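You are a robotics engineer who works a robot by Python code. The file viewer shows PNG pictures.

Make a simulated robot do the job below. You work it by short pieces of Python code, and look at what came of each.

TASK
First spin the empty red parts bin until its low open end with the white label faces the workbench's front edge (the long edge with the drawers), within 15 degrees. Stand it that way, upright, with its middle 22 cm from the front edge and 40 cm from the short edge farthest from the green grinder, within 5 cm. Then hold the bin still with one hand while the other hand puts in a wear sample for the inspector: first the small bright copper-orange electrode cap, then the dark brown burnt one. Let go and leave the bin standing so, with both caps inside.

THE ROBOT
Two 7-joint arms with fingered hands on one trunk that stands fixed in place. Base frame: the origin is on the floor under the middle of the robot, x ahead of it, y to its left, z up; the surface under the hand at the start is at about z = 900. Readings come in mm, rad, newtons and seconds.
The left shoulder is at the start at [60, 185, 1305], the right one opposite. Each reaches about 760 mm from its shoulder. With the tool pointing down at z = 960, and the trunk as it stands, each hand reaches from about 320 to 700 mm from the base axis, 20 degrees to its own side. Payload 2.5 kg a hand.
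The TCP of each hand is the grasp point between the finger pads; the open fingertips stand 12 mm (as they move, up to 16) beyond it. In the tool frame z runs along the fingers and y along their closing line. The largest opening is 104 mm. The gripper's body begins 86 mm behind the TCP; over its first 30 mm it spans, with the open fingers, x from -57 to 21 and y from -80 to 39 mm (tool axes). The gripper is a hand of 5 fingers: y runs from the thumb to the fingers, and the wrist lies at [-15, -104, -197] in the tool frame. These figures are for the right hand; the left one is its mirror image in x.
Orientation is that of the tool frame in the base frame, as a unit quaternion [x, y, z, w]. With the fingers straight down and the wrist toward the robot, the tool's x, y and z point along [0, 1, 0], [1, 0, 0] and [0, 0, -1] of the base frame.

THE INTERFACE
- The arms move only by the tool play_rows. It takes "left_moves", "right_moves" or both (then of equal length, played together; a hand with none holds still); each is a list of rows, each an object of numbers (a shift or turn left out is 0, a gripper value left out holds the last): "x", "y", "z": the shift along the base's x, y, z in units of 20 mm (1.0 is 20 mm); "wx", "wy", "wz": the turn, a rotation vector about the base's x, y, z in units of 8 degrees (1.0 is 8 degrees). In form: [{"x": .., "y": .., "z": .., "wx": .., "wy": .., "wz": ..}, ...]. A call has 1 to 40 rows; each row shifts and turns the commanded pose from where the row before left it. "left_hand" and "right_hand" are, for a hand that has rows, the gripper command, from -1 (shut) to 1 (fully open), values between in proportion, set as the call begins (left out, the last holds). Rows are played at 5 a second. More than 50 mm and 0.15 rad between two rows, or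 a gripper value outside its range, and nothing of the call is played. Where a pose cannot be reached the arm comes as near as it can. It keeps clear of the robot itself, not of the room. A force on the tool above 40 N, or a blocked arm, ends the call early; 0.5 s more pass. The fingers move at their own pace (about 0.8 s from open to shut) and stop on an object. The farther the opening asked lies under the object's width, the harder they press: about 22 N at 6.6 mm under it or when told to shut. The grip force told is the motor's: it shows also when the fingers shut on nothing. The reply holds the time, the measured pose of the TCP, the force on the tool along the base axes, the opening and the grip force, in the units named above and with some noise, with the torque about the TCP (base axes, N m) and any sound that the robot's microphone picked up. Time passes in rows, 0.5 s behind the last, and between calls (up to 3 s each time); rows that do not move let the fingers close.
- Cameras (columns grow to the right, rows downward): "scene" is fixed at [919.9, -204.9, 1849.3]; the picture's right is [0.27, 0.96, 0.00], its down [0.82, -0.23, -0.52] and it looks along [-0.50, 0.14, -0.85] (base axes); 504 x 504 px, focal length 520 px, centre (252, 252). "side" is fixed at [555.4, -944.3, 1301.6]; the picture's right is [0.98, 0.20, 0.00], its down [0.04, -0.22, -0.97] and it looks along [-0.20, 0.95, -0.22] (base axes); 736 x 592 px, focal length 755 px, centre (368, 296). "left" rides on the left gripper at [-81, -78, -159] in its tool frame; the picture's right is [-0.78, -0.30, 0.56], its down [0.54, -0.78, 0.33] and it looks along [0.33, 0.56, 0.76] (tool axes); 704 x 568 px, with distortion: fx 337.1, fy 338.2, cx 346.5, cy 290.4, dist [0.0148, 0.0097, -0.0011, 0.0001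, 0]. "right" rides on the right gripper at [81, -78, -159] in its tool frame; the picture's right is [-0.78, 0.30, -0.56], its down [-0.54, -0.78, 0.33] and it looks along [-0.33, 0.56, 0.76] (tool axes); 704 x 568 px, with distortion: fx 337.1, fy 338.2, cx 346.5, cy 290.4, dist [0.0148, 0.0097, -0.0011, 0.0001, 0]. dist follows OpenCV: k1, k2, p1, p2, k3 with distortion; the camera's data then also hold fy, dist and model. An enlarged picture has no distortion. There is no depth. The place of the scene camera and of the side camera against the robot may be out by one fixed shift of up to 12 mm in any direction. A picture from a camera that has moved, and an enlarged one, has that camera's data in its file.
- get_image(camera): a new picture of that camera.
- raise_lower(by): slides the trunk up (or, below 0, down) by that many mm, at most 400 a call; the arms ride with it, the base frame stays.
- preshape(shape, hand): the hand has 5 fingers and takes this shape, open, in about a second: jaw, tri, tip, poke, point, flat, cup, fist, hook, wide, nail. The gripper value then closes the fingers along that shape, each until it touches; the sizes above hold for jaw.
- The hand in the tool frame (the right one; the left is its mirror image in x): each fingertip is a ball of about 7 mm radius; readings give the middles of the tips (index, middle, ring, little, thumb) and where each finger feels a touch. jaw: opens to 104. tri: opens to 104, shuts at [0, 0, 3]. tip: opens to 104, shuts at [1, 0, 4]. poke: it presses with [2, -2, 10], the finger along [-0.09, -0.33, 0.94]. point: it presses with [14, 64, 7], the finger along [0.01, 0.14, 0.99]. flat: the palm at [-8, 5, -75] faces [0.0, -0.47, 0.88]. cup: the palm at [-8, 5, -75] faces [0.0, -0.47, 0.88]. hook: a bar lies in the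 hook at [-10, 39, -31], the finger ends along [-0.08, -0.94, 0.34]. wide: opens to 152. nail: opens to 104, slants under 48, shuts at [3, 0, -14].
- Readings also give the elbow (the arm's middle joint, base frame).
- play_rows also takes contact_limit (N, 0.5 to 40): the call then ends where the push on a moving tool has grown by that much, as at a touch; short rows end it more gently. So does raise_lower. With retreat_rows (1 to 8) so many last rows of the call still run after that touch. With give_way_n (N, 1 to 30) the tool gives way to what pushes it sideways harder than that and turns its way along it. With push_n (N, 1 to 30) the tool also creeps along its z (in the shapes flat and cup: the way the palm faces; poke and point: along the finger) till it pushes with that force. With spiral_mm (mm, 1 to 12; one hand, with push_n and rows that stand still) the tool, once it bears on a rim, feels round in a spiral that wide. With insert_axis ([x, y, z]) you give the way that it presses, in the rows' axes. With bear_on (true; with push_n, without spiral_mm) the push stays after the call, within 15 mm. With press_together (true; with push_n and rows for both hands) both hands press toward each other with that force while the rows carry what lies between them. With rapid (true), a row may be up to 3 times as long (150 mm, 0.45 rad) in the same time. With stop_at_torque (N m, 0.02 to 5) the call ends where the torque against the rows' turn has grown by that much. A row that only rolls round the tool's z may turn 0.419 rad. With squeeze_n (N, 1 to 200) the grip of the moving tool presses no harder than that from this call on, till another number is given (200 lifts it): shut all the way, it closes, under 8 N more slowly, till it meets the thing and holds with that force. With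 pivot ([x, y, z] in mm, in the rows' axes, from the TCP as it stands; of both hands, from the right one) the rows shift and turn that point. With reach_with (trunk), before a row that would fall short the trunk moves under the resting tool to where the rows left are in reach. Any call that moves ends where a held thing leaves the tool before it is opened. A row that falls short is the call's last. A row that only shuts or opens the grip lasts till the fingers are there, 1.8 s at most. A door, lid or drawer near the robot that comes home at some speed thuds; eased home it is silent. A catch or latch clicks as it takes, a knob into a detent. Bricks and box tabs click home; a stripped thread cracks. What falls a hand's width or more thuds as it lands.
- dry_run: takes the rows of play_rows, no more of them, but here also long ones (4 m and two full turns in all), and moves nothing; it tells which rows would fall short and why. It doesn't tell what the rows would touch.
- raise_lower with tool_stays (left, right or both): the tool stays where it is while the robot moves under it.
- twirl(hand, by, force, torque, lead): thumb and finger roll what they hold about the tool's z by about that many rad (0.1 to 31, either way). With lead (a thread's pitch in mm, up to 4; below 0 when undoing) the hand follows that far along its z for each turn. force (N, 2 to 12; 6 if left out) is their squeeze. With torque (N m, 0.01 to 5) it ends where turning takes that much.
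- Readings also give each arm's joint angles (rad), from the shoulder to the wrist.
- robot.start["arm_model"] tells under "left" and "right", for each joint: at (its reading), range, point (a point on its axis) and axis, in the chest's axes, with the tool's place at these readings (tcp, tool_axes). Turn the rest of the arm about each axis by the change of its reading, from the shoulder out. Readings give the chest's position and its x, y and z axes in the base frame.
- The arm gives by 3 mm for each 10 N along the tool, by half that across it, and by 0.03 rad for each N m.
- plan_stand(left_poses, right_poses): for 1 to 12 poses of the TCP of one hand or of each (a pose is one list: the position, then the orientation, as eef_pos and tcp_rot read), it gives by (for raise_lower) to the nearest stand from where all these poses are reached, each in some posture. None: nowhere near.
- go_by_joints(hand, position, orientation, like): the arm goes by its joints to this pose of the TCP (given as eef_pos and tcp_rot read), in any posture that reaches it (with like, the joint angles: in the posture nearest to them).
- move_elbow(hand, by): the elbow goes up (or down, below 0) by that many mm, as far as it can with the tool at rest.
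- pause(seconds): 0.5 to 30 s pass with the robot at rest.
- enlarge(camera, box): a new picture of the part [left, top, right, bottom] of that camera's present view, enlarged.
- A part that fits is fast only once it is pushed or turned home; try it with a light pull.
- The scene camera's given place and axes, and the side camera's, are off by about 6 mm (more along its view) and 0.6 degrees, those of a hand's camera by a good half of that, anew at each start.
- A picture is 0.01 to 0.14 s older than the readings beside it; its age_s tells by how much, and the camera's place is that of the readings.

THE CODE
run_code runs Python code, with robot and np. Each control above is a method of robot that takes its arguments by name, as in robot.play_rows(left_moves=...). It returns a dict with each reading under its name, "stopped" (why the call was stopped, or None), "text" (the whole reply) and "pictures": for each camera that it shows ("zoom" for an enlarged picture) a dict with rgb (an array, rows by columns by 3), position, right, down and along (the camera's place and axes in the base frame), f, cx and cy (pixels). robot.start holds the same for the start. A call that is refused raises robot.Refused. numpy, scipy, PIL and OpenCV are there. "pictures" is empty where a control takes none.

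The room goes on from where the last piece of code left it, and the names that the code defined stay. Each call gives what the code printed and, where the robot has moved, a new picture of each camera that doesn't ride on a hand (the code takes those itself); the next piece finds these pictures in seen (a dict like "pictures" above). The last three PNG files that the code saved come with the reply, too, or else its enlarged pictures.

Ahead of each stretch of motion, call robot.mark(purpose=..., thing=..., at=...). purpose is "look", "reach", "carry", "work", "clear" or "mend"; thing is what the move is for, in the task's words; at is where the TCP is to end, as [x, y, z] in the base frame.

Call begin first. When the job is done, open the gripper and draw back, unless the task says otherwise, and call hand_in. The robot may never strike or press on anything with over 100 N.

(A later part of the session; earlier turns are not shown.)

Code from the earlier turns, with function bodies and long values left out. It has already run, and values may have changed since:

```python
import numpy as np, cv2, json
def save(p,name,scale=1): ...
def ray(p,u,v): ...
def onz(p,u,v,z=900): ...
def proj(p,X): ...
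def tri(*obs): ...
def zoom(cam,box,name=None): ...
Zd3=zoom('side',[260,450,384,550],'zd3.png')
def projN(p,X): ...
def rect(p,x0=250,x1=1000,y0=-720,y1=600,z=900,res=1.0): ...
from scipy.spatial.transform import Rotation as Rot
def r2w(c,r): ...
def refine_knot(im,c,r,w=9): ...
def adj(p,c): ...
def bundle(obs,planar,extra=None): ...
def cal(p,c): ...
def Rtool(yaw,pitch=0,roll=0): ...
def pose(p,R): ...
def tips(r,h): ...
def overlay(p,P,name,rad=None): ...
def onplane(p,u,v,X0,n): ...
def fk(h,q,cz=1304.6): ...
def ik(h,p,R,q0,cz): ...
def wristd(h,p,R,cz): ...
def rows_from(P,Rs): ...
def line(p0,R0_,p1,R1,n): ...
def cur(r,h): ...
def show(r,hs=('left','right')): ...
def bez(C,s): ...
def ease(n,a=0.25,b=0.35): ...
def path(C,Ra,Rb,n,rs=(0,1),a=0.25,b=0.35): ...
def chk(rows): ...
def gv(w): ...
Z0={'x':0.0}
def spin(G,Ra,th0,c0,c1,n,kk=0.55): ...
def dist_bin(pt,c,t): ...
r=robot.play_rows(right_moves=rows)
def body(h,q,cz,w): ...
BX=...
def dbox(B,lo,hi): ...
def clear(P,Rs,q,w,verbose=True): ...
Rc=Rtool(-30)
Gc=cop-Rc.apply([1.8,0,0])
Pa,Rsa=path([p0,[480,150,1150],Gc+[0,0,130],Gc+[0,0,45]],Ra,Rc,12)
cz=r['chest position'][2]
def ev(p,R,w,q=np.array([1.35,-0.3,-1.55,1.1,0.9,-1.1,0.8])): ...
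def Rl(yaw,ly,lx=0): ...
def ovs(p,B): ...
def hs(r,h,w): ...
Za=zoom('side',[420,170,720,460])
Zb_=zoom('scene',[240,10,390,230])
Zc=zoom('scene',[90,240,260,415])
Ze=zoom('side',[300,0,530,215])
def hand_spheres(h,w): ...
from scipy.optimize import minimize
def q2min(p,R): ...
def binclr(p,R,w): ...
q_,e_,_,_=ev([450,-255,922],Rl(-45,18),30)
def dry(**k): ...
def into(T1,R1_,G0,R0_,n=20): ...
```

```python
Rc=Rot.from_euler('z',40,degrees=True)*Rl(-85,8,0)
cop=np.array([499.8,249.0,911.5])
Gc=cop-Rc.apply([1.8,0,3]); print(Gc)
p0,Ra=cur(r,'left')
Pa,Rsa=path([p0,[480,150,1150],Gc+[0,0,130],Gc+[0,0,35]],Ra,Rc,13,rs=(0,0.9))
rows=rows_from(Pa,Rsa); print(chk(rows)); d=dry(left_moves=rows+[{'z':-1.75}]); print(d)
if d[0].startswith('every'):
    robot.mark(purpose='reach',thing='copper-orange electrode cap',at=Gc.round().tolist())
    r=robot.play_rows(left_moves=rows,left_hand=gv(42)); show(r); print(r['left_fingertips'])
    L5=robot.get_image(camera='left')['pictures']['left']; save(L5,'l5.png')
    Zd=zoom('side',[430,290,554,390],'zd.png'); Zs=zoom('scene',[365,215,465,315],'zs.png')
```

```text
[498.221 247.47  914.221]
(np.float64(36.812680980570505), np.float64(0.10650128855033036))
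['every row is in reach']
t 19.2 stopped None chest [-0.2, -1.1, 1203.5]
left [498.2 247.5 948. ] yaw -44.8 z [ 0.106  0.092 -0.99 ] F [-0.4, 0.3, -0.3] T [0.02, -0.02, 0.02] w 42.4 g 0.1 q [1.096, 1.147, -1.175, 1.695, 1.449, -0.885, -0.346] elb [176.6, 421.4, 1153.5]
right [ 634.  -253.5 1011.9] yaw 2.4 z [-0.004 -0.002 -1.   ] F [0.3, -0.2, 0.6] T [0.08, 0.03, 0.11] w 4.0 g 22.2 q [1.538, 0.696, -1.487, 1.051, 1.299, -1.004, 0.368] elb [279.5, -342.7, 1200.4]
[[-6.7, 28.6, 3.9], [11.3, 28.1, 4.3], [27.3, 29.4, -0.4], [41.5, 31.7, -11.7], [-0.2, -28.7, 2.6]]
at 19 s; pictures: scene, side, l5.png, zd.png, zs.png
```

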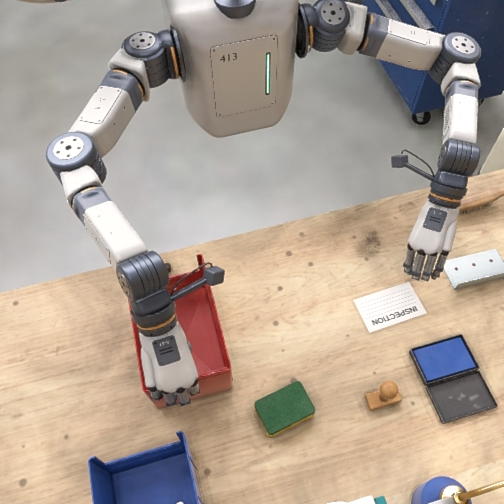

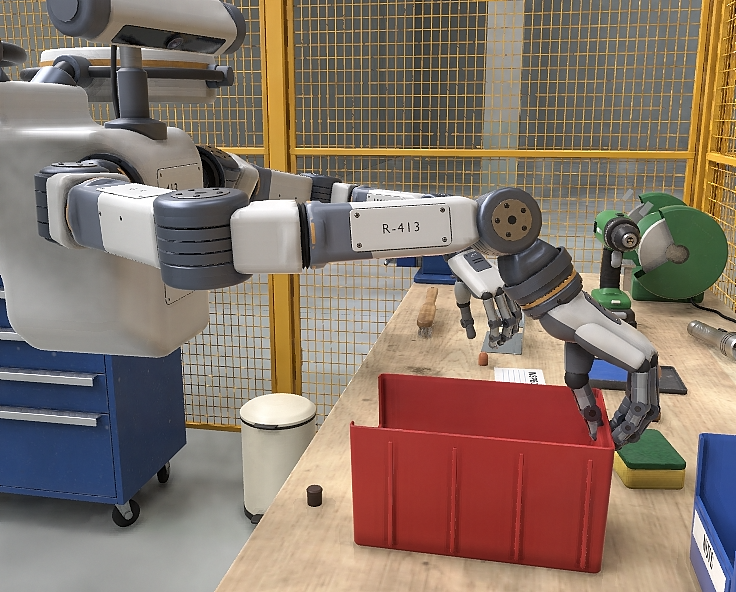

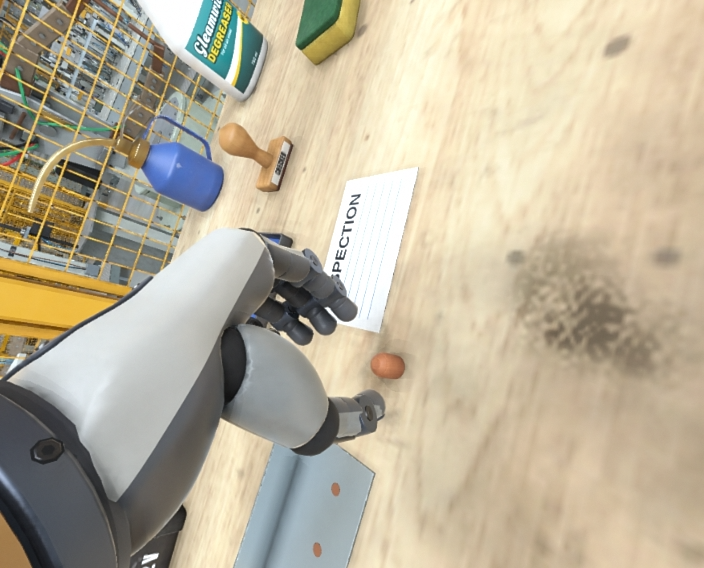

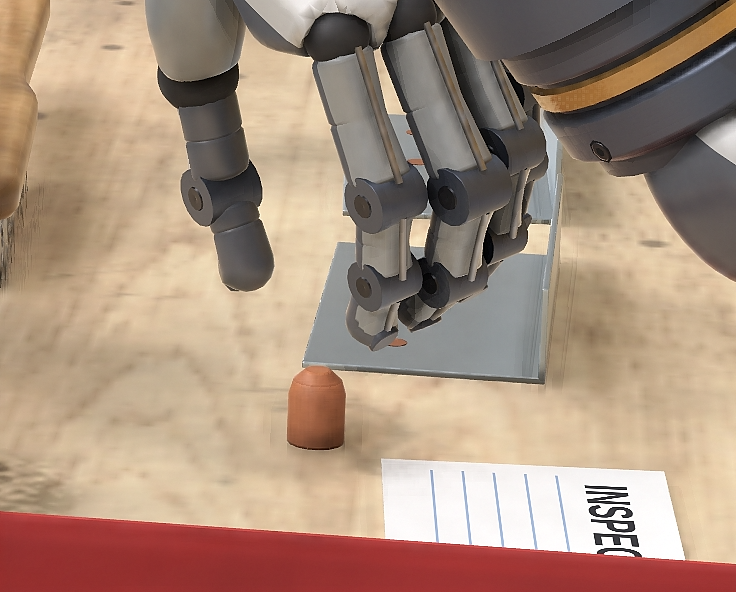

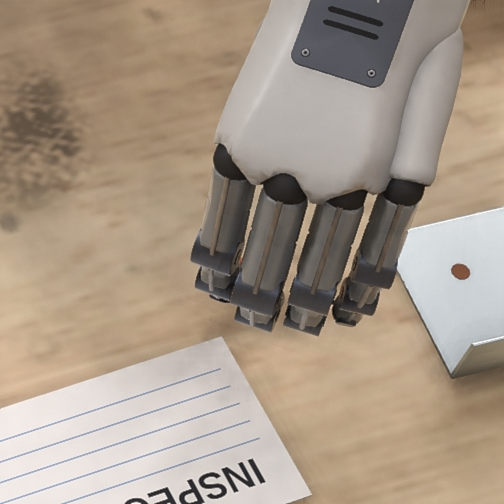

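```python
Zl=zoom('left',[300,280,440,440])
T=tips(r,'left')
def cyl(c,z0,z1,rad=8):
    a=np.linspace(0,2*np.pi,24); return np.vstack([np.c_[c[0]+rad*np.cos(a),c[1]+rad*np.sin(a),np.full(24,z)] for z in (z0,z1)])
im=ovs(Zl,np.c_[T,np.full(5,7)]); im2=Zl['rgb'].copy()
for X in cyl([499.8,249],900.5,916.5):
    u=proj(Zl,X); cv2.circle(im,(int(round(u[0])),int(round(u[1]))),1,(0,0,255),-1)
im3=ovs(cal(Zd,'d'),np.c_[T,np.full(5,7)])
for X in cyl([499.8,249],900.5,916.5):
    u=proj(cal(Zd,'d'),X); cv2.circle(im3,(int(round(u[0])),int(round(u[1]))),1,(0,0,255),-1)
save(im,'o1.png'); save(im3,'o2.png')
print(tri((L5,388,366),(cal(Zd,'d'),316,409)), onz(L5,388,366,910.5))
```

```text
(array([498.5, 250.7, 910. ]), [0.8, 0.8]) [497.281 250.472 910.5  ]
at 19 s; pictures: o1.png, o2.png
```

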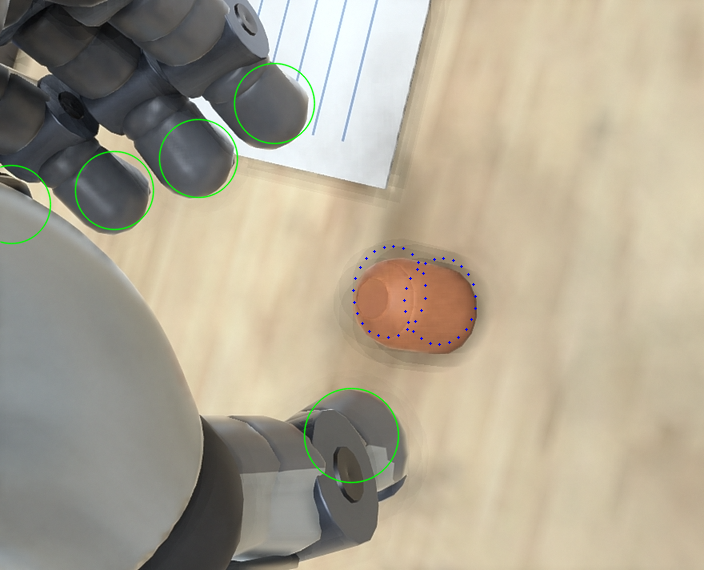

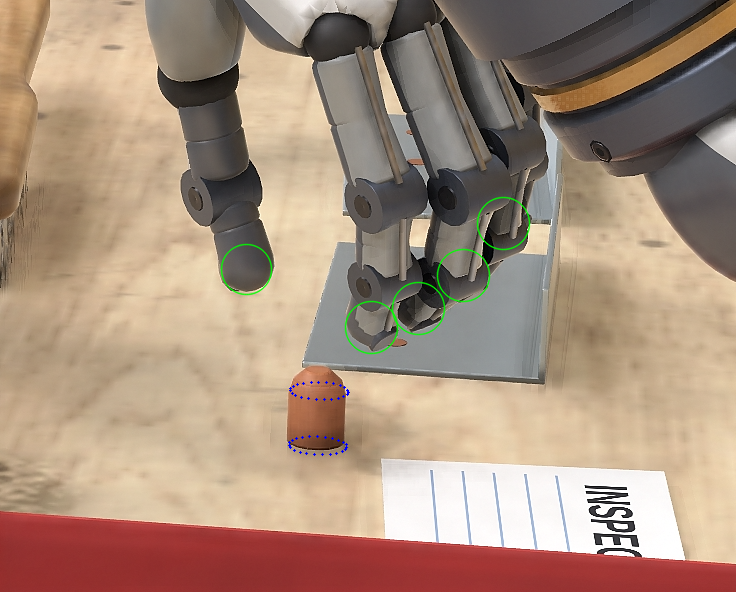

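```python
cop=np.array([498.9,250.2,911.8]); Gc=cop-Rc.apply([1.8,0,3]); 
p0,Ra=cur(r,'left'); p0=0.5*(p0+Pa[-1])
P,Rs=path([p0,np.r_[Gc[:2],935],Gc],Ra,Rc,4)
robot.mark(purpose='reach',thing='copper-orange electrode cap',at=Gc.round().tolist())
r=robot.play_rows(left_moves=rows_from(P,Rs)); show(r,('left',)); print(Gc)
if r['stopped'] is None and np.linalg.norm(np.array(r['left_eef_pos'])-Gc)<3.5 and abs(r['left_ft_force'][2])<3:
    r=robot.play_rows(left_moves=[Z0],left_hand=-1,squeeze_n=10); show(r); print(r['left_fingertips'],r.get('left_touch'))
Zl=zoom('left',[280,280,420,420],'zl.png'); Zd=zoom('side',[430,290,554,390],'zd.png')
```

```text
t 20.5 stopped None chest [-0.7, 0.2, 1205.0]
left [497.8 248.4 915.4] yaw -45.3 z [ 0.111  0.093 -0.99 ] F [0.4, 0.3, -0.4] T [0.0, -0.02, -0.02] w 42.4 g 0.1 q [1.066, 1.136, -1.244, 1.658, 1.449, -0.787, -0.382] elb [176.7, 422.6, 1146.0]
[497.321 248.67  914.521]
t 22.4 stopped None chest [-0.7, 0.2, 1205.0]
left [497.7 248.  915.5] yaw -45.3 z [ 0.111  0.093 -0.99 ] F [0.1, -0.1, 1.0] T [0.01, 0.03, 0.0] w 7.2 g 7.0 q [1.066, 1.136, -1.244, 1.66, 1.447, -0.787, -0.38] elb [176.7, 422.6, 1146.0]
right [ 634.2 -253.6 1012.1] yaw 2.4 z [-0.004 -0.002 -1.   ] F [1.0, 0.0, 0.9] T [0.05, 0.02, 0.1] w 3.3 g 22.0 q [1.539, 0.696, -1.485, 1.049, 1.299, -1.005, 0.367] elb [276.6, -345.5, 1199.2]
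[[-5.6, 11.6, 3.4], [11.2, 11.9, 3.3], [26.3, 4.5, 1.3], [43.0, 7.3, -12.0], [0.4, -11.9, 3.1]] [[-3.0, 6.6, 4.6], [6.3, 8.2, 4.5], None, None, [1.0, -6.2, 3.4]]
at 22 s; pictures: scene, side, zl.png, zd.png
```

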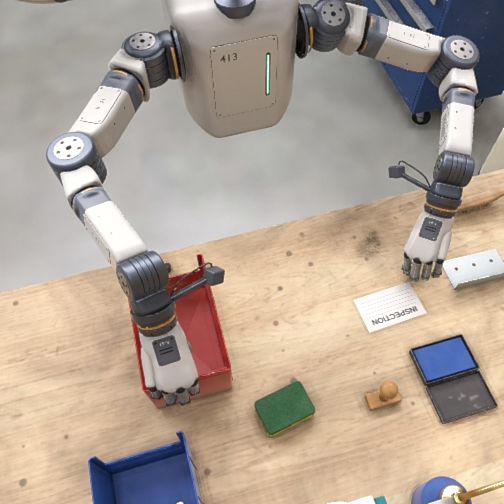

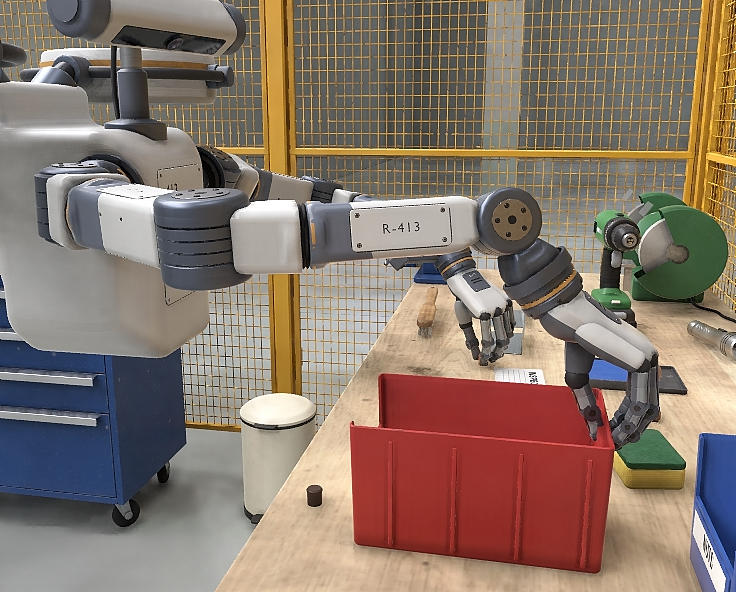

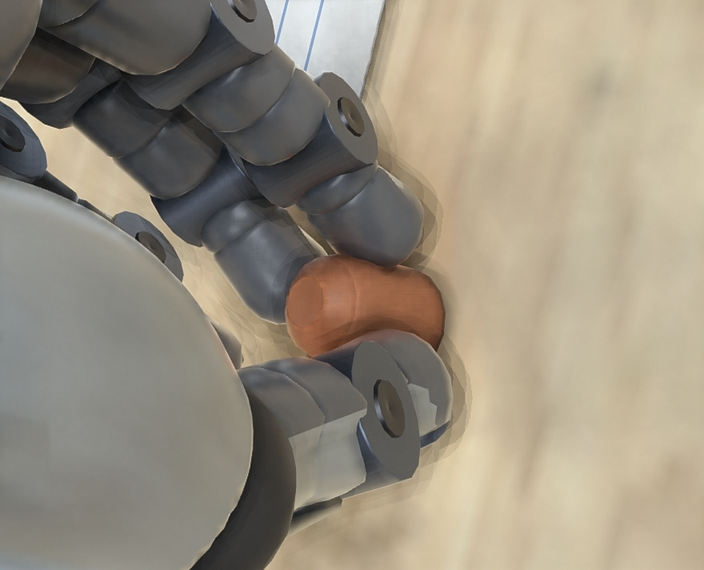

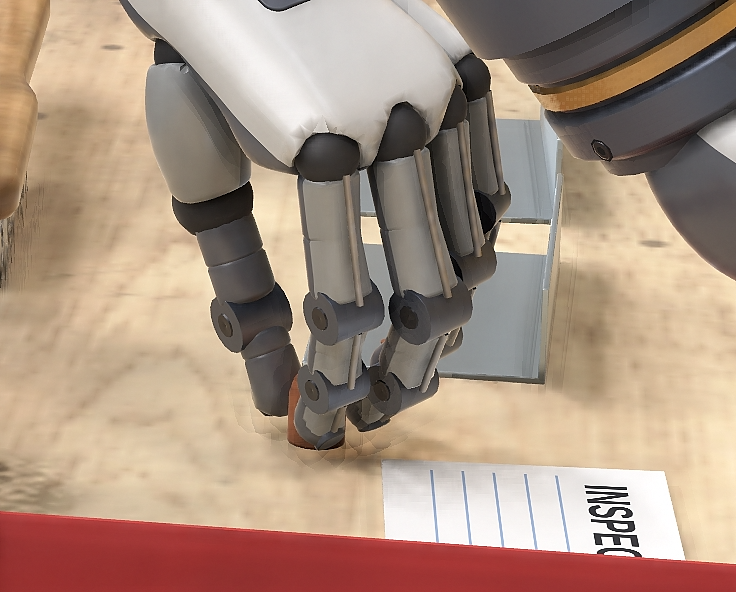

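```python
cz=r['chest position'][2]; BR=body('right',np.array(r['right_joint angles']),cz,4)
BX=[((403,-180,900),(638,-175,1026)),((403,-329,900),(638,-324,1026)),((633,-329,900),(638,-175,1026)),((401,-329,900),(407,-175,970)),((403,-191,900),(407,-175,1026)),((403,-329,900),(407,-313,1026))]
for T,R in (([446,-243,921],Rl(-85,8,3)),([446,-246,921],Rl(-85,7,4)),([448,-240,921],Rl(-85,7,6)),([474,-235,921],Rl(-85,10,4)),([476,-232,921],Rl(-80,10,5)),([474,-228,921],Rl(-80,10,7))):
    print(T,binclr(T,R,30).round(),round(q2min(T,R),2))
T1=np.array([447,-243,921.]); R1_=Rl(-85,7,5)
G0,Ra=cur(r,'left')
T1u=T1+[0,-2,50]
Pb,Rsb=path([G0,G0+[0,0,150],[430,0,1090],[420,-215,1075],[436,-248,1080],T1u],Ra,R1_,19,rs=(0.08,0.8),a=0.25,b=0.3)
q=clear(Pb,Rsb,np.array(r['left_joint angles']),16)
Pc,Rsc=path([T1u,T1],R1_,R1_,5)
q=clear(Pc,Rsc,q,16)
rows=rows_from(Pb,Rsb); print(chk(rows)); print(dry(left_moves=rows+rows_from(Pc,Rsc)))
```

```text
[446, -243, 921] [  8.  28. 137.  14.  14.  32.] -0.39
[446, -246, 921] [  9.  25. 136.  15.  16.  30.] -0.44
[448, -240, 921] [ 11.  30. 134.  17.  19.  35.] -0.45
[474, -235, 921] [  8.  36. 110.  39.  31.  56.] -0.44
[476, -232, 921] [  8.  38. 105.  38.  28.  60.] -0.41
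[474, -228, 921] [  9.  41. 107.  37.  28.  60.] -0.42
[498. 248. 916.] ik 0.0 arm 294 bin L,R,back,front,flL,flR [379, 528, 397, 394, 393, 528] q [ 1.06  1.13 -1.25  1.66  1.44 -0.78 -0.37]
[498. 248. 925.] ik 0.0 arm 294 bin L,R,back,front,flL,flR [379, 528, 396, 394, 393, 528] q [ 1.08  1.14 -1.24  1.67  1.44 -0.81 -0.37]
[497. 244. 945.] ik 0.0 arm 294 bin L,R,back,front,flL,flR [375, 524, 393, 390, 389, 524] q [ 1.12  1.15 -1.22  1.71  1.45 -0.86 -0.33]
[493. 231. 973.] ik 0.0 arm 294 bin L,R,back,front,flL,flR [362, 511, 381, 378, 376, 510] q [ 1.18  1.15 -1.2   1.76  1.44 -0.94 -0.27]
[487. 205. 999.] ik 0.0 arm 294 bin L,R,back,front,flL,flR [336, 485, 359, 355, 349, 484] q [ 1.24  1.11 -1.19  1.82  1.44 -1.02 -0.21]
[ 480.  172. 1021.] ik 0.0 arm 294 bin L,R,back,front,flL,flR [303, 451, 332, 325, 315, 449] q [ 1.3   1.05 -1.18  1.86  1.43 -1.1  -0.15]
[ 472.  136. 1037.] ik 0.0 arm 260 bin L,R,back,front,flL,flR [267, 415, 304, 292, 278, 412] q [ 1.35  0.96 -1.19  1.88  1.43 -1.16 -0.11]
[ 465.   97. 1049.] ik 0.0 arm 224 bin L,R,back,front,flL,flR [231, 378, 278, 259, 241, 373] q [ 1.4   0.86 -1.19  1.88  1.43 -1.21 -0.07]
[ 458.   58. 1057.] ik 0.0 arm 190 bin L,R,back,front,flL,flR [195, 340, 250, 225, 203, 334] q [ 1.44  0.74 -1.21  1.86  1.43 -1.24 -0.05]
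[ 452.   19. 1064.] ik 0.0 arm 153 bin L,R,back,front,flL,flR [160, 301, 224, 192, 167, 295] q [ 1.47  0.62 -1.22  1.82  1.44 -1.26 -0.05]
[ 446.  -21. 1068.] ik 0.0 arm 114 bin L,R,back,front,flL,flR [126, 263, 200, 160, 132, 256] q [ 1.5   0.48 -1.24  1.75  1.44 -1.27 -0.06]
[ 442.  -62. 1071.] ik 0.0 arm 80 bin L,R,back,front,flL,flR [91, 225, 181, 133, 96, 217] q [ 1.52  0.35 -1.26  1.65  1.45 -1.28 -0.09]
[ 438. -102. 1071.] ik 0.0 arm 55 bin L,R,back,front,flL,flR [60, 187, 168, 108, 66, 179] q [ 1.53  0.21 -1.27  1.54  1.46 -1.27 -0.12]
[ 435. -143. 1069.] ik 0.0 arm 48 bin L,R,back,front,flL,flR [34, 150, 160, 91, 41, 142] q [ 1.55  0.06 -1.29  1.4   1.46 -1.26 -0.18]
[ 434. -183. 1062.] ik 0.0 arm 49 bin L,R,back,front,flL,flR [29, 112, 158, 83, 32, 104] q [ 1.55 -0.09 -1.3   1.22  1.46 -1.24 -0.24]
[ 436. -218. 1048.] ik 0.0 arm 35 bin L,R,back,front,flL,flR [24, 74, 153, 70, 30, 68] q [ 1.54 -0.22 -1.32  1.05  1.44 -1.2  -0.28]
[ 440. -239. 1023.] ik 0.0 arm 46 bin L,R,back,front,flL,flR [33, 43, 144, 48, 34, 42] q [ 1.5  -0.32 -1.35  0.9   1.43 -1.14 -0.34]
[ 444. -245.  997.] ik 0.0 arm 54 bin L,R,back,front,flL,flR [34, 29, 139, 32, 32, 31] q [ 1.46 -0.35 -1.37  0.84  1.41 -1.09 -0.38]
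[ 446. -245.  979.] ik 0.0 arm 57 bin L,R,back,front,flL,flR [29, 29, 136, 28, 28, 33] q [ 1.42 -0.36 -1.39  0.81  1.4  -1.06 -0.4 ]
[ 447. -245.  971.] ik 0.0 arm 56 bin L,R,back,front,flL,flR [28, 29, 135, 28, 29, 33] q [ 1.4  -0.36 -1.4   0.8   1.4  -1.05 -0.42]
[ 447. -245.  971.] ik 0.0 arm 56 bin L,R,back,front,flL,flR [28, 29, 135, 28, 29, 33] q [ 1.4  -0.36 -1.4   0.8   1.4  -1.05 -0.42]
[ 447. -245.  964.] ik 0.0 arm 57 bin L,R,back,front,flL,flR [28, 29, 135, 27, 27, 33] q [ 1.39 -0.36 -1.41  0.8   1.39 -1.04 -0.42]
[ 447. -244.  951.] ik 0.0 arm 59 bin L,R,back,front,flL,flR [27, 29, 135, 26, 26, 33] q [ 1.36 -0.36 -1.42  0.79  1.38 -1.02 -0.43]
[ 447. -244.  939.] ik 0.0 arm 62 bin L,R,back,front,flL,flR [27, 30, 135, 23, 26, 34] q [ 1.34 -0.36 -1.43  0.77  1.37 -0.99 -0.44]
[ 447. -243.  927.] ik 0.0 arm 66 bin L,R,back,front,flL,flR [16, 30, 135, 18, 22, 34] q [ 1.31 -0.37 -1.45  0.76  1.37 -0.97 -0.45]
[ 447. -243.  921.] ik 0.0 arm 69 bin L,R,back,front,flL,flR [10, 31, 135, 16, 18, 34] q [ 1.3  -0.37 -1.45  0.75  1.36 -0.96 -0.46]
(np.float64(40.649761105321105), np.float64(0.0782536774250219))
['every row is in reach']
at 22 s; pictures: scene, side
```

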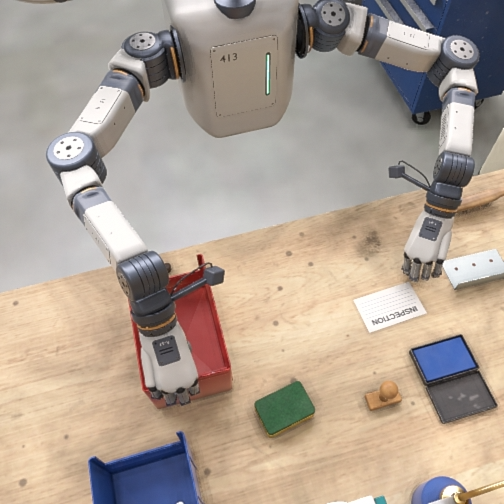

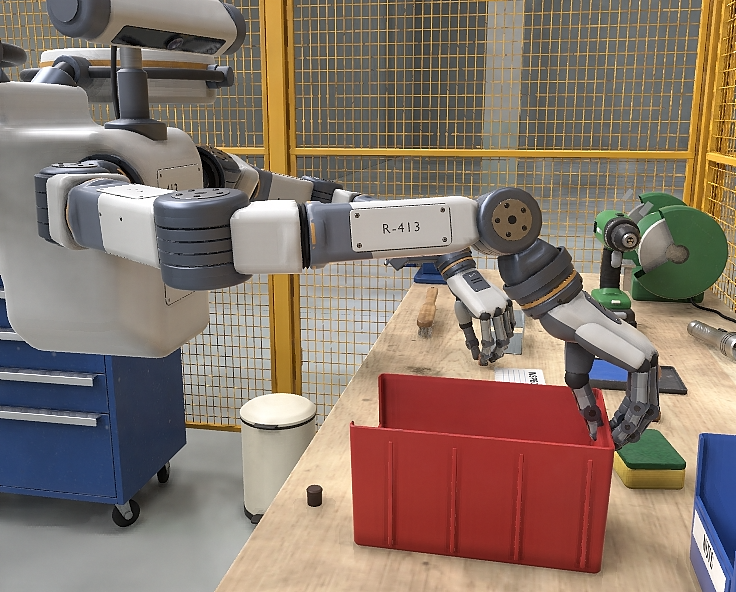

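```python
robot.mark(purpose='carry',thing='copper-orange electrode cap',at=T1.tolist())
r=robot.play_rows(left_moves=rows); show(r); print(r.get('left_touch'),r.get('right_touch'))
L6=robot.get_image(camera='left')['pictures']['left']; save(L6,'l6.png')
Zd=zoom('side',[290,200,680,592],'zd.png'); Zs=zoom('scene',[90,200,290,420],'zs.png')
```

```text
t 26.9 stopped None chest [-0.3, -0.3, 1199.4]
left [ 447.6 -245.3  969.7] yaw -85.3 z [ 0.114  0.086 -0.99 ] F [-0.4, -0.9, -0.2] T [0.0, -0.01, -0.01] w 6.8 g 9.7 q [1.524, -0.36, -1.606, 0.784, 1.662, -0.956, -0.424] elb [303.9, 70.6, 1185.9]
right [ 634.1 -253.5 1012. ] yaw 2.3 z [-0.003 -0.003 -1.   ] F [0.5, -0.1, 0.5] T [0.06, 0.04, 0.03] w 3.3 g 21.8 q [1.564, 0.696, -1.518, 1.049, 1.321, -1.002, 0.37] elb [276.6, -345.5, 1199.2]
[[-2.3, 7.0, 4.4], [7.5, 8.3, 2.9], None, None, [2.4, -5.4, 3.3]] [[6.3, 3.8, 1.7], [-9.1, 1.3, 2.8], [-26.9, 0.8, -1.0], None, [0.0, 0.1, 1.9]]
at 27 s; pictures: scene, side, l6.png, zd.png, zs.png
```

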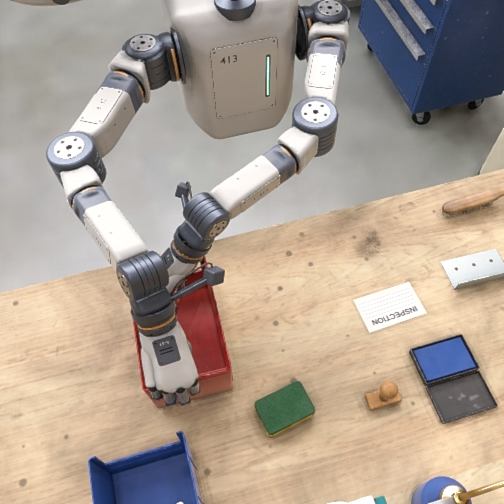

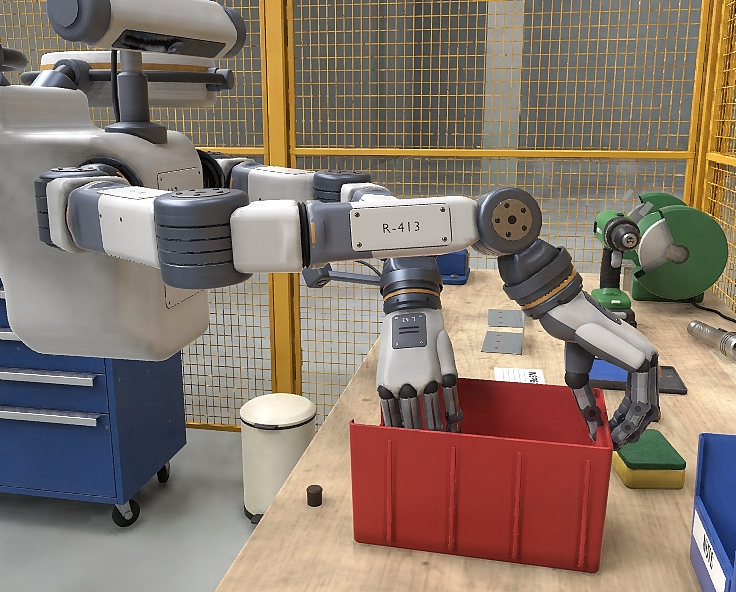

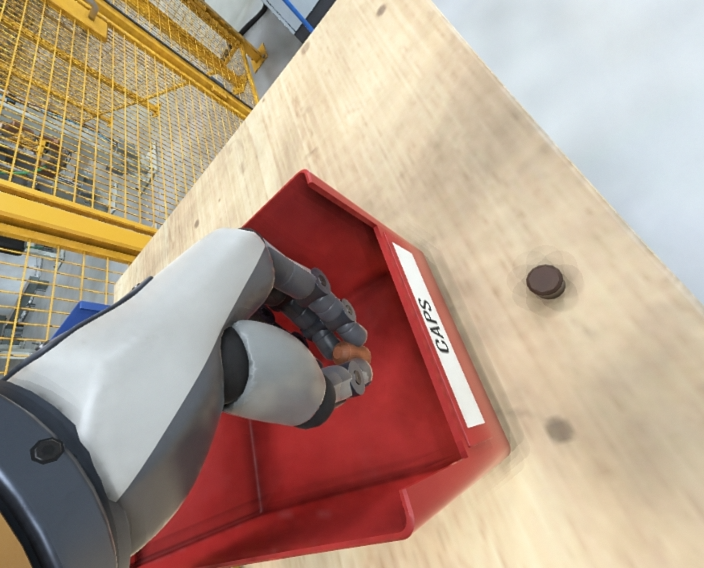

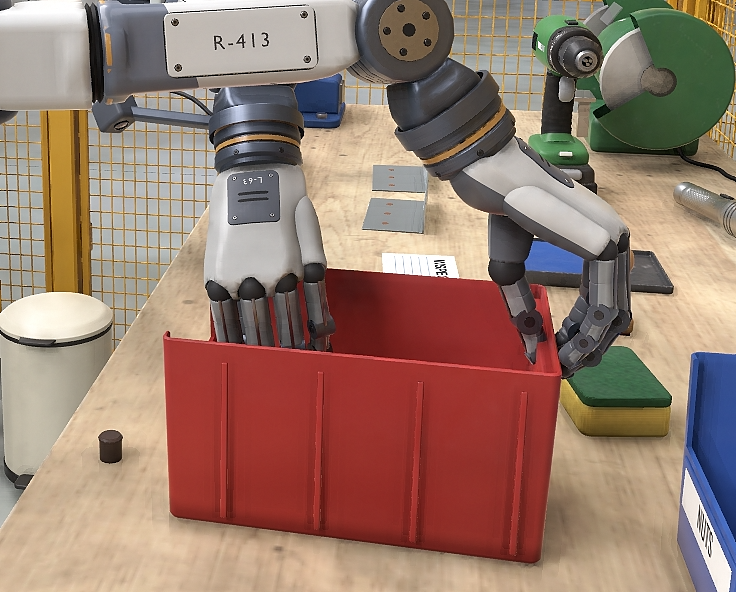

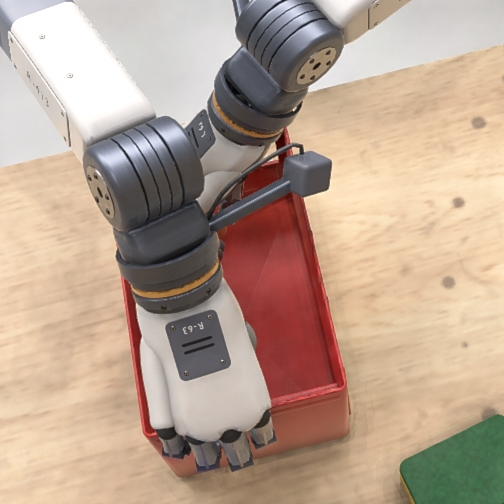

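```python
print('D',onz(L6,410,536,1025),'left rim',onz(L6,180,567,1025),'C',onz(L6,303,170,1025),'lowwall',onz(L6,468,457,969),onz(L6,384,228,969),'dark top',onz(L6,544,279,918.5))
Zk=zoom('left',[500,240,590,320],'zk.png')
p0,Ra=cur(r,'left')
T1=np.array([447,-244,920.])
Pc,Rsc=path([0.5*(p0+T1u),T1],R1_,R1_,8,a=0.1,b=0.5)
Dy=onz(L6,410,536,1025)[1]
if Dy>-181:
    r=robot.play_rows(left_moves=rows_from(Pc,Rsc),contact_limit=3); show(r); print(r.get('left_touch'))
    L7=robot.get_image(camera='left')['pictures']['left']; save(L7,'l7.png')
    Zl=zoom('left',[280,280,420,420],'zl.png')
```

```text
D [ 410.886 -167.224 1025.   ] left rim [ 541.883 -174.398 1025.   ] C [ 405.955 -319.288 1025.   ] lowwall [ 408.046 -178.99   969.   ] [ 400.542 -302.824  969.   ] dark top [ 347.164 -246.78   918.5  ]
t 29.5 stopped None chest [-0.3, -0.3, 1199.3]
left [ 447.5 -244.1  920.9] yaw -85.4 z [ 0.114  0.086 -0.99 ] F [-0.9, 0.0, -0.2] T [0.0, 0.0, -0.03] w 7.5 g 6.9 q [1.407, -0.372, -1.642, 0.744, 1.606, -0.883, -0.461] elb [299.1, 68.2, 1157.1]
right [ 634.1 -253.5 1012.1] yaw 2.3 z [-0.003 -0.003 -1.   ] F [-0.2, 0.1, 0.1] T [0.01, 0.03, 0.08] w 3.3 g 22.2 q [1.564, 0.696, -1.518, 1.049, 1.321, -1.004, 0.37] elb [276.6, -345.5, 1199.2]
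[[-2.8, 6.2, 3.7], [8.1, 6.7, 2.8], None, None, [2.1, -5.8, 3.6]]
at 30 s; pictures: scene, side, zk.png, l7.png, zl.png
```

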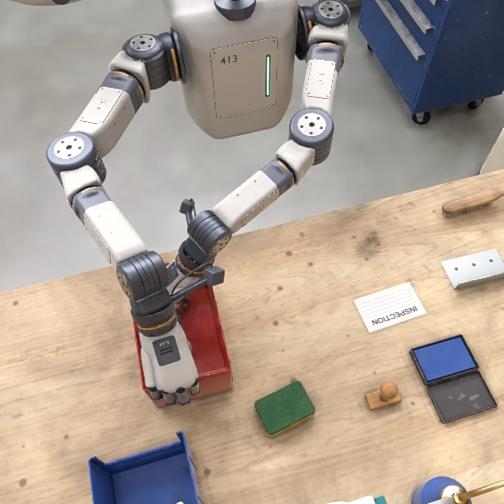

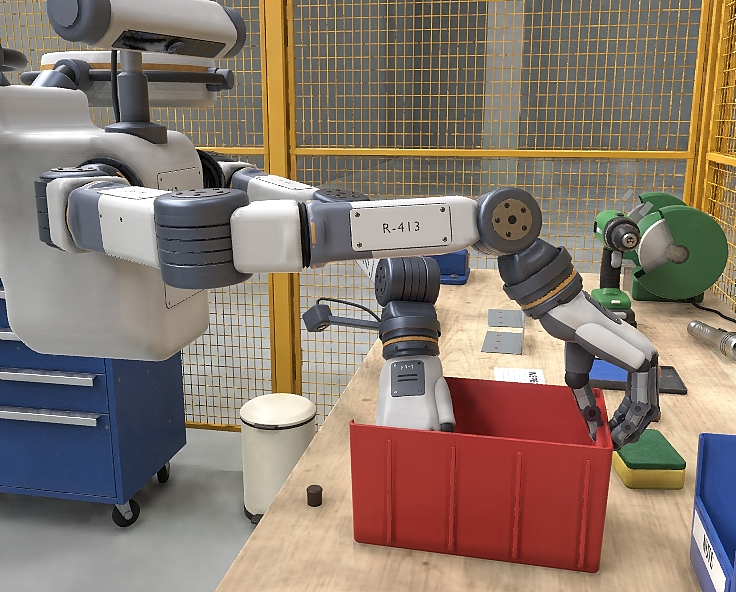

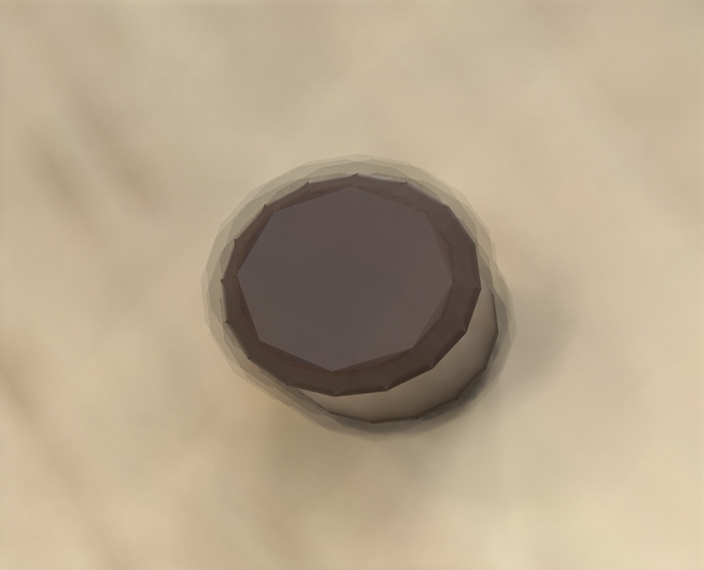

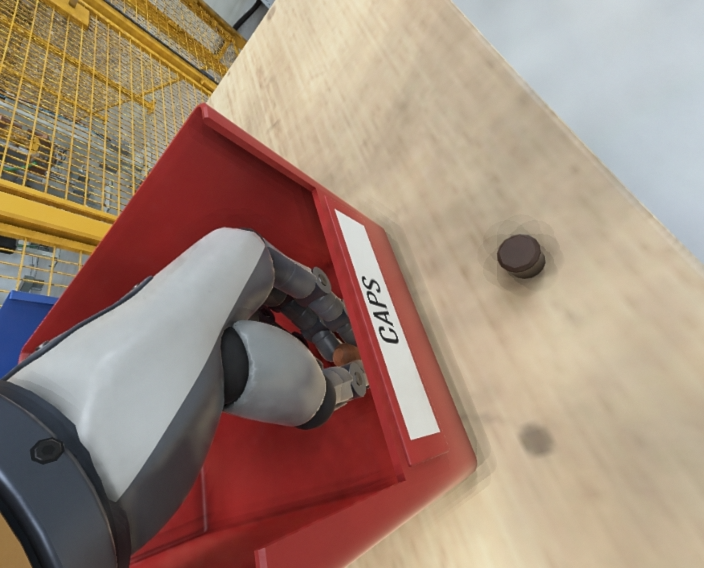

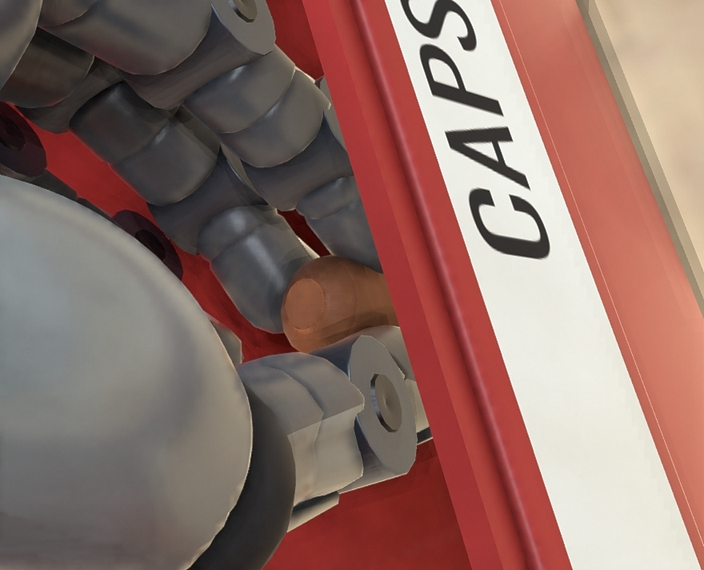

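```python
print('dark',onz(Zk,345,279,919),tri((Zk,345,279),(cal(Zd3,'d'),325,226)),onz(L7,519,253,919))
BX=[((403,-179,900),(638,-171,1026)),((403,-329,900),(638,-319,1026)),((633,-329,900),(638,-175,1026)),((400,-329,900),(408,-171,971)),((403,-189,900),(410,-171,1026)),((402,-329,900),(407,-307,1026))]
Rd=Rl(-88,11,0)
dk=np.array([347,-247.0,911.5]); Gd=dk-Rd.apply([1.8,0,3]); print(Gd)
p0,Ra=cur(r,'left'); p0=0.5*(p0+T1)
Gdu=Gd+[-5,0,38]
Pe,Rse=path([p0,p0+[0,0,115],[430,-240,1035],[335,-240,1040],Gdu+[-4,0,45],Gdu],Ra,Rd,13,rs=(0.2,0.9),a=0.3,b=0.3)
q=clear(Pe,Rse,np.array(r['left_joint angles']),38); clear([Gd],[Rd],q,38)
rows=rows_from(Pe,Rse); print(chk(rows)); print(dry(left_moves=rows+rows_from([Gdu,Gd],[Rd,Rd])))
```

```text
dark [ 347.315 -246.634  919.   ] (array([ 347. , -246.7,  919. ]), [0.4, 0.4]) [ 346.55  -245.893  919.   ]
[ 344.662 -247.063  914.102]
[ 447. -244.  920.] ik 0.0 arm 66 bin L,R,back,front,flL,flR [10, 19, 135, 16, 17, 28] q [ 1.41 -0.38 -1.64  0.73  1.61 -0.89 -0.47]
[ 447. -244.  926.] ik 0.0 arm 63 bin L,R,back,front,flL,flR [16, 19, 135, 17, 22, 28] q [ 1.42 -0.37 -1.63  0.74  1.61 -0.9  -0.46]
[ 447. -244.  940.] ik 0.0 arm 59 bin L,R,back,front,flL,flR [26, 19, 135, 23, 26, 28] q [ 1.45 -0.36 -1.62  0.76  1.62 -0.92 -0.45]
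[ 446. -244.  960.] ik 0.0 arm 56 bin L,R,back,front,flL,flR [26, 19, 136, 25, 25, 27] q [ 1.49 -0.35 -1.6   0.8   1.63 -0.95 -0.42]
[ 442. -243.  982.] ik 0.0 arm 60 bin L,R,back,front,flL,flR [26, 20, 140, 24, 23, 24] q [ 1.54 -0.33 -1.58  0.85  1.64 -0.97 -0.38]
[ 434. -243. 1003.] ik 0.0 arm 55 bin L,R,back,front,flL,flR [26, 22, 149, 28, 23, 19] q [ 1.59 -0.29 -1.57  0.94  1.63 -0.99 -0.32]
[ 418. -242. 1019.] ik 0.0 arm 51 bin L,R,back,front,flL,flR [28, 28, 166, 36, 19, 17] q [ 1.63 -0.25 -1.57  1.08  1.61 -0.98 -0.22]
[ 396. -242. 1025.] ik 0.0 arm 49 bin L,R,back,front,flL,flR [31, 31, 189, 42, 21, 20] q [ 1.66 -0.21 -1.58  1.22  1.56 -0.96 -0.1 ]
[ 373. -242. 1022.] ik 0.0 arm 53 bin L,R,back,front,flL,flR [42, 32, 212, 44, 34, 21] q [ 1.67 -0.18 -1.6   1.35  1.5  -0.92  0.02]
[ 353. -244. 1010.] ik 0.0 arm 64 bin L,R,back,front,flL,flR [55, 34, 231, 40, 51, 24] q [ 1.66 -0.17 -1.63  1.45  1.41 -0.89  0.13]
[ 342. -245.  991.] ik 0.0 arm 69 bin L,R,back,front,flL,flR [66, 34, 243, 32, 62, 24] q [ 1.63 -0.18 -1.67  1.5   1.33 -0.85  0.21]
[ 339. -247.  972.] ik 0.0 arm 78 bin L,R,back,front,flL,flR [69, 32, 246, 23, 65, 24] q [ 1.6  -0.18 -1.71  1.51  1.27 -0.82  0.24]
[ 339. -247.  958.] ik 0.0 arm 86 bin L,R,back,front,flL,flR [65, 32, 246, 14, 59, 23] q [ 1.57 -0.19 -1.74  1.5   1.24 -0.8   0.25]
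[ 340. -247.  952.] ik 0.0 arm 90 bin L,R,back,front,flL,flR [62, 31, 245, 12, 56, 23] q [ 1.56 -0.19 -1.75  1.49  1.23 -0.79  0.25]
[ 345. -247.  914.] ik 0.0 arm 120 bin L,R,back,front,flL,flR [44, 28, 240, 7, 40, 19] q [ 1.48 -0.2  -1.81  1.43  1.17 -0.72  0.24]
(np.float64(22.932820759318272), np.float64(0.02037111756228634))
['every row is in reach']
at 30 s; pictures: scene, side
```

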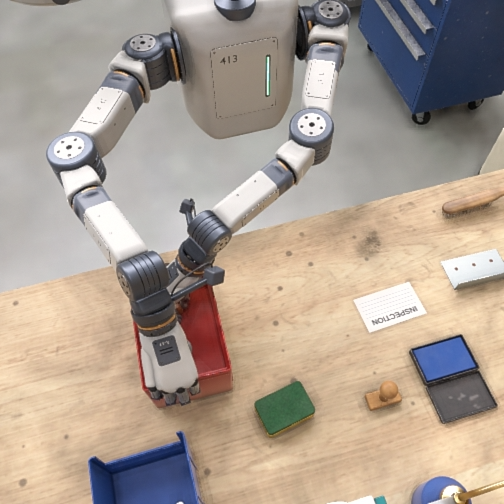

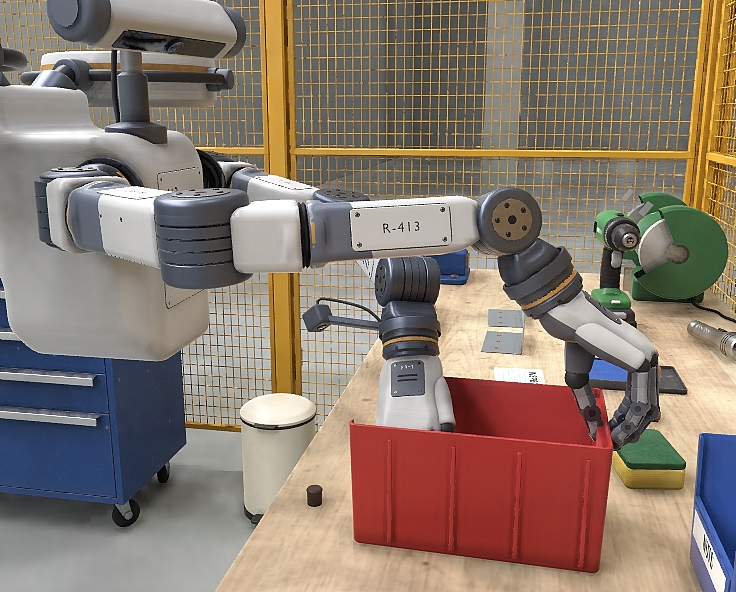

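```python
Rd=Rl(-95,11,0)
dk=np.array([347,-246.6,911.5]); Gd=dk-Rd.apply([1.8,0,3]); print(Gd,binclr(Gd,Rd,38).round())
Pe,Rse=path([p0,p0+[0,0,125],[435,-240,1040],[330,-240,1050],Gd+[-12,0,95],Gd+[-2,0,40],Gd],Ra,Rd,15,rs=(0.2,0.8),a=0.25,b=0.4)
q=clear(Pe,Rse,np.array(r['left_joint angles']),38)
rows=rows_from(Pe,Rse); d=dry(left_moves=rows); print(chk(rows),d)
mc=min(binclr(p,R,38).min() for p,R in zip(Pe,Rse))
if d[0].startswith('every') and mc>8:
    robot.mark(purpose='clear',thing='copper-orange electrode cap',at=T1.tolist())
    r=robot.play_rows(left_moves=[Z0],left_hand=gv(38)); show(r); print(r.get('left_touch'))
    Zl=zoom('left',[280,280,420,420],'zl.png')
    if r['stopped'] is None and not any(t is not None for t in (r.get('left_touch') or [])):
        robot.mark(purpose='reach',thing='dark brown burnt electrode cap',at=Gd.round().tolist())
        r=robot.play_rows(left_moves=rows); show(r); print(r.get('left_touch'))
        L8=robot.get_image(camera='left')['pictures']['left']; save(L8,'l8.png')
        Zd=zoom('side',[260,420,400,540],'zd.png')
```

```text
[ 344.667 -246.443  914.103] [ 38.  28. 243.  10.  37.  21.]
[ 447. -244.  920.] ik 0.0 arm 66 bin L,R,back,front,flL,flR [10, 19, 135, 16, 17, 28] q [ 1.41 -0.38 -1.64  0.73  1.61 -0.89 -0.47]
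[ 447. -244.  927.] ik 0.0 arm 63 bin L,R,back,front,flL,flR [16, 19, 135, 17, 23, 28] q [ 1.42 -0.37 -1.63  0.74  1.61 -0.9  -0.46]
[ 447. -244.  942.] ik 0.0 arm 58 bin L,R,back,front,flL,flR [26, 19, 135, 23, 26, 28] q [ 1.45 -0.36 -1.62  0.77  1.62 -0.92 -0.44]
[ 446. -244.  963.] ik 0.0 arm 56 bin L,R,back,front,flL,flR [26, 19, 136, 25, 25, 27] q [ 1.5  -0.35 -1.6   0.8   1.63 -0.95 -0.42]
[ 443. -243.  987.] ik 0.0 arm 59 bin L,R,back,front,flL,flR [27, 20, 140, 25, 25, 24] q [ 1.55 -0.33 -1.57  0.84  1.65 -0.99 -0.39]
[ 434. -243. 1009.] ik 0.0 arm 51 bin L,R,back,front,flL,flR [26, 24, 149, 32, 23, 21] q [ 1.6  -0.3  -1.55  0.92  1.65 -1.01 -0.35]
[ 416. -242. 1025.] ik 0.0 arm 45 bin L,R,back,front,flL,flR [30, 29, 168, 42, 21, 18] q [ 1.64 -0.26 -1.54  1.05  1.64 -1.01 -0.28]
[ 393. -242. 1030.] ik 0.0 arm 43 bin L,R,back,front,flL,flR [31, 32, 193, 48, 22, 21] q [ 1.66 -0.22 -1.55  1.2   1.61 -0.99 -0.19]
[ 369. -243. 1024.] ik 0.0 arm 50 bin L,R,back,front,flL,flR [43, 32, 217, 48, 36, 21] q [ 1.66 -0.19 -1.57  1.32  1.56 -0.95 -0.11]
[ 352. -244. 1009.] ik 0.0 arm 64 bin L,R,back,front,flL,flR [55, 32, 235, 40, 50, 22] q [ 1.64 -0.18 -1.61  1.41  1.5  -0.91 -0.04]
[ 343. -245.  986.] ik 0.0 arm 83 bin L,R,back,front,flL,flR [62, 32, 245, 30, 57, 23] q [ 1.6  -0.18 -1.65  1.44  1.44 -0.86 -0.02]
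[ 341. -246.  964.] ik 0.0 arm 94 bin L,R,back,front,flL,flR [64, 31, 247, 18, 59, 24] q [ 1.56 -0.19 -1.7   1.44  1.39 -0.81 -0.01]
[ 342. -246.  944.] ik 0.0 arm 106 bin L,R,back,front,flL,flR [54, 30, 246, 13, 50, 23] q [ 1.52 -0.19 -1.73  1.42  1.36 -0.78 -0.01]
[ 344. -246.  929.] ik 0.0 arm 117 bin L,R,back,front,flL,flR [46, 29, 245, 12, 42, 22] q [ 1.49 -0.2  -1.76  1.4   1.34 -0.76 -0.02]
[ 344. -246.  919.] ik 0.0 arm 123 bin L,R,back,front,flL,flR [40, 29, 244, 11, 38, 21] q [ 1.47 -0.2  -1.77  1.39  1.32 -0.74 -0.02]
[ 345. -246.  914.] ik 0.0 arm 125 bin L,R,back,front,flL,flR [38, 28, 243, 10, 37, 21] q [ 1.46 -0.2  -1.78  1.38  1.32 -0.73 -0.03]
(np.float64(24.14948226262964), np.float64(0.033989266430970486)) ['every row is in reach']
t 30.8 stopped None chest [-0.3, -0.3, 1199.3]
left [ 447.7 -243.8  920.8] yaw -85.3 z [ 0.114  0.086 -0.99 ] F [0.3, 1.0, -0.3] T [0.03, -0.01, 0.01] w 36.6 g 0.1 q [1.407, -0.37, -1.642, 0.744, 1.604, -0.883, -0.461] elb [302.5, 66.2, 1157.2]
right [ 634.2 -253.6 1012.1] yaw 2.4 z [-0.001 -0.004 -1.   ] F [0.1, -0.8, -0.6] T [0.0, 0.0, 0.03] w 3.3 g 21.8 q [1.564, 0.696, -1.518, 1.049, 1.321, -1.004, 0.37] elb [276.6, -345.5, 1199.2]
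None
t 34.1 stopped None chest [0.7, -0.4, 1199.1]
left [ 345.6 -245.5  914.5] yaw -94.6 z [ 0.193 -0.    -0.981] F [-0.7, 0.7, 1.1] T [0.0, 0.04, -0.04] w 36.7 g 0.1 q [1.292, -0.18, -1.6, 1.389, 1.157, -0.899, -0.093] elb [312.5, 118.6, 1126.6]
right [ 634.  -253.6 1012.1] yaw 2.3 z [-0.006 -0.003 -1.   ] F [0.8, -1.0, -0.1] T [-0.02, -0.04, 0.05] w 3.3 g 22.2 q [1.56, 0.696, -1.506, 1.049, 1.314, -1.009, 0.368] elb [277.9, -343.9, 1197.4]
[[-9.2, 27.3, 12.0], None, None, None, None]
at 34 s; pictures: scene, side, zl.png, l8.png, zd.png
```

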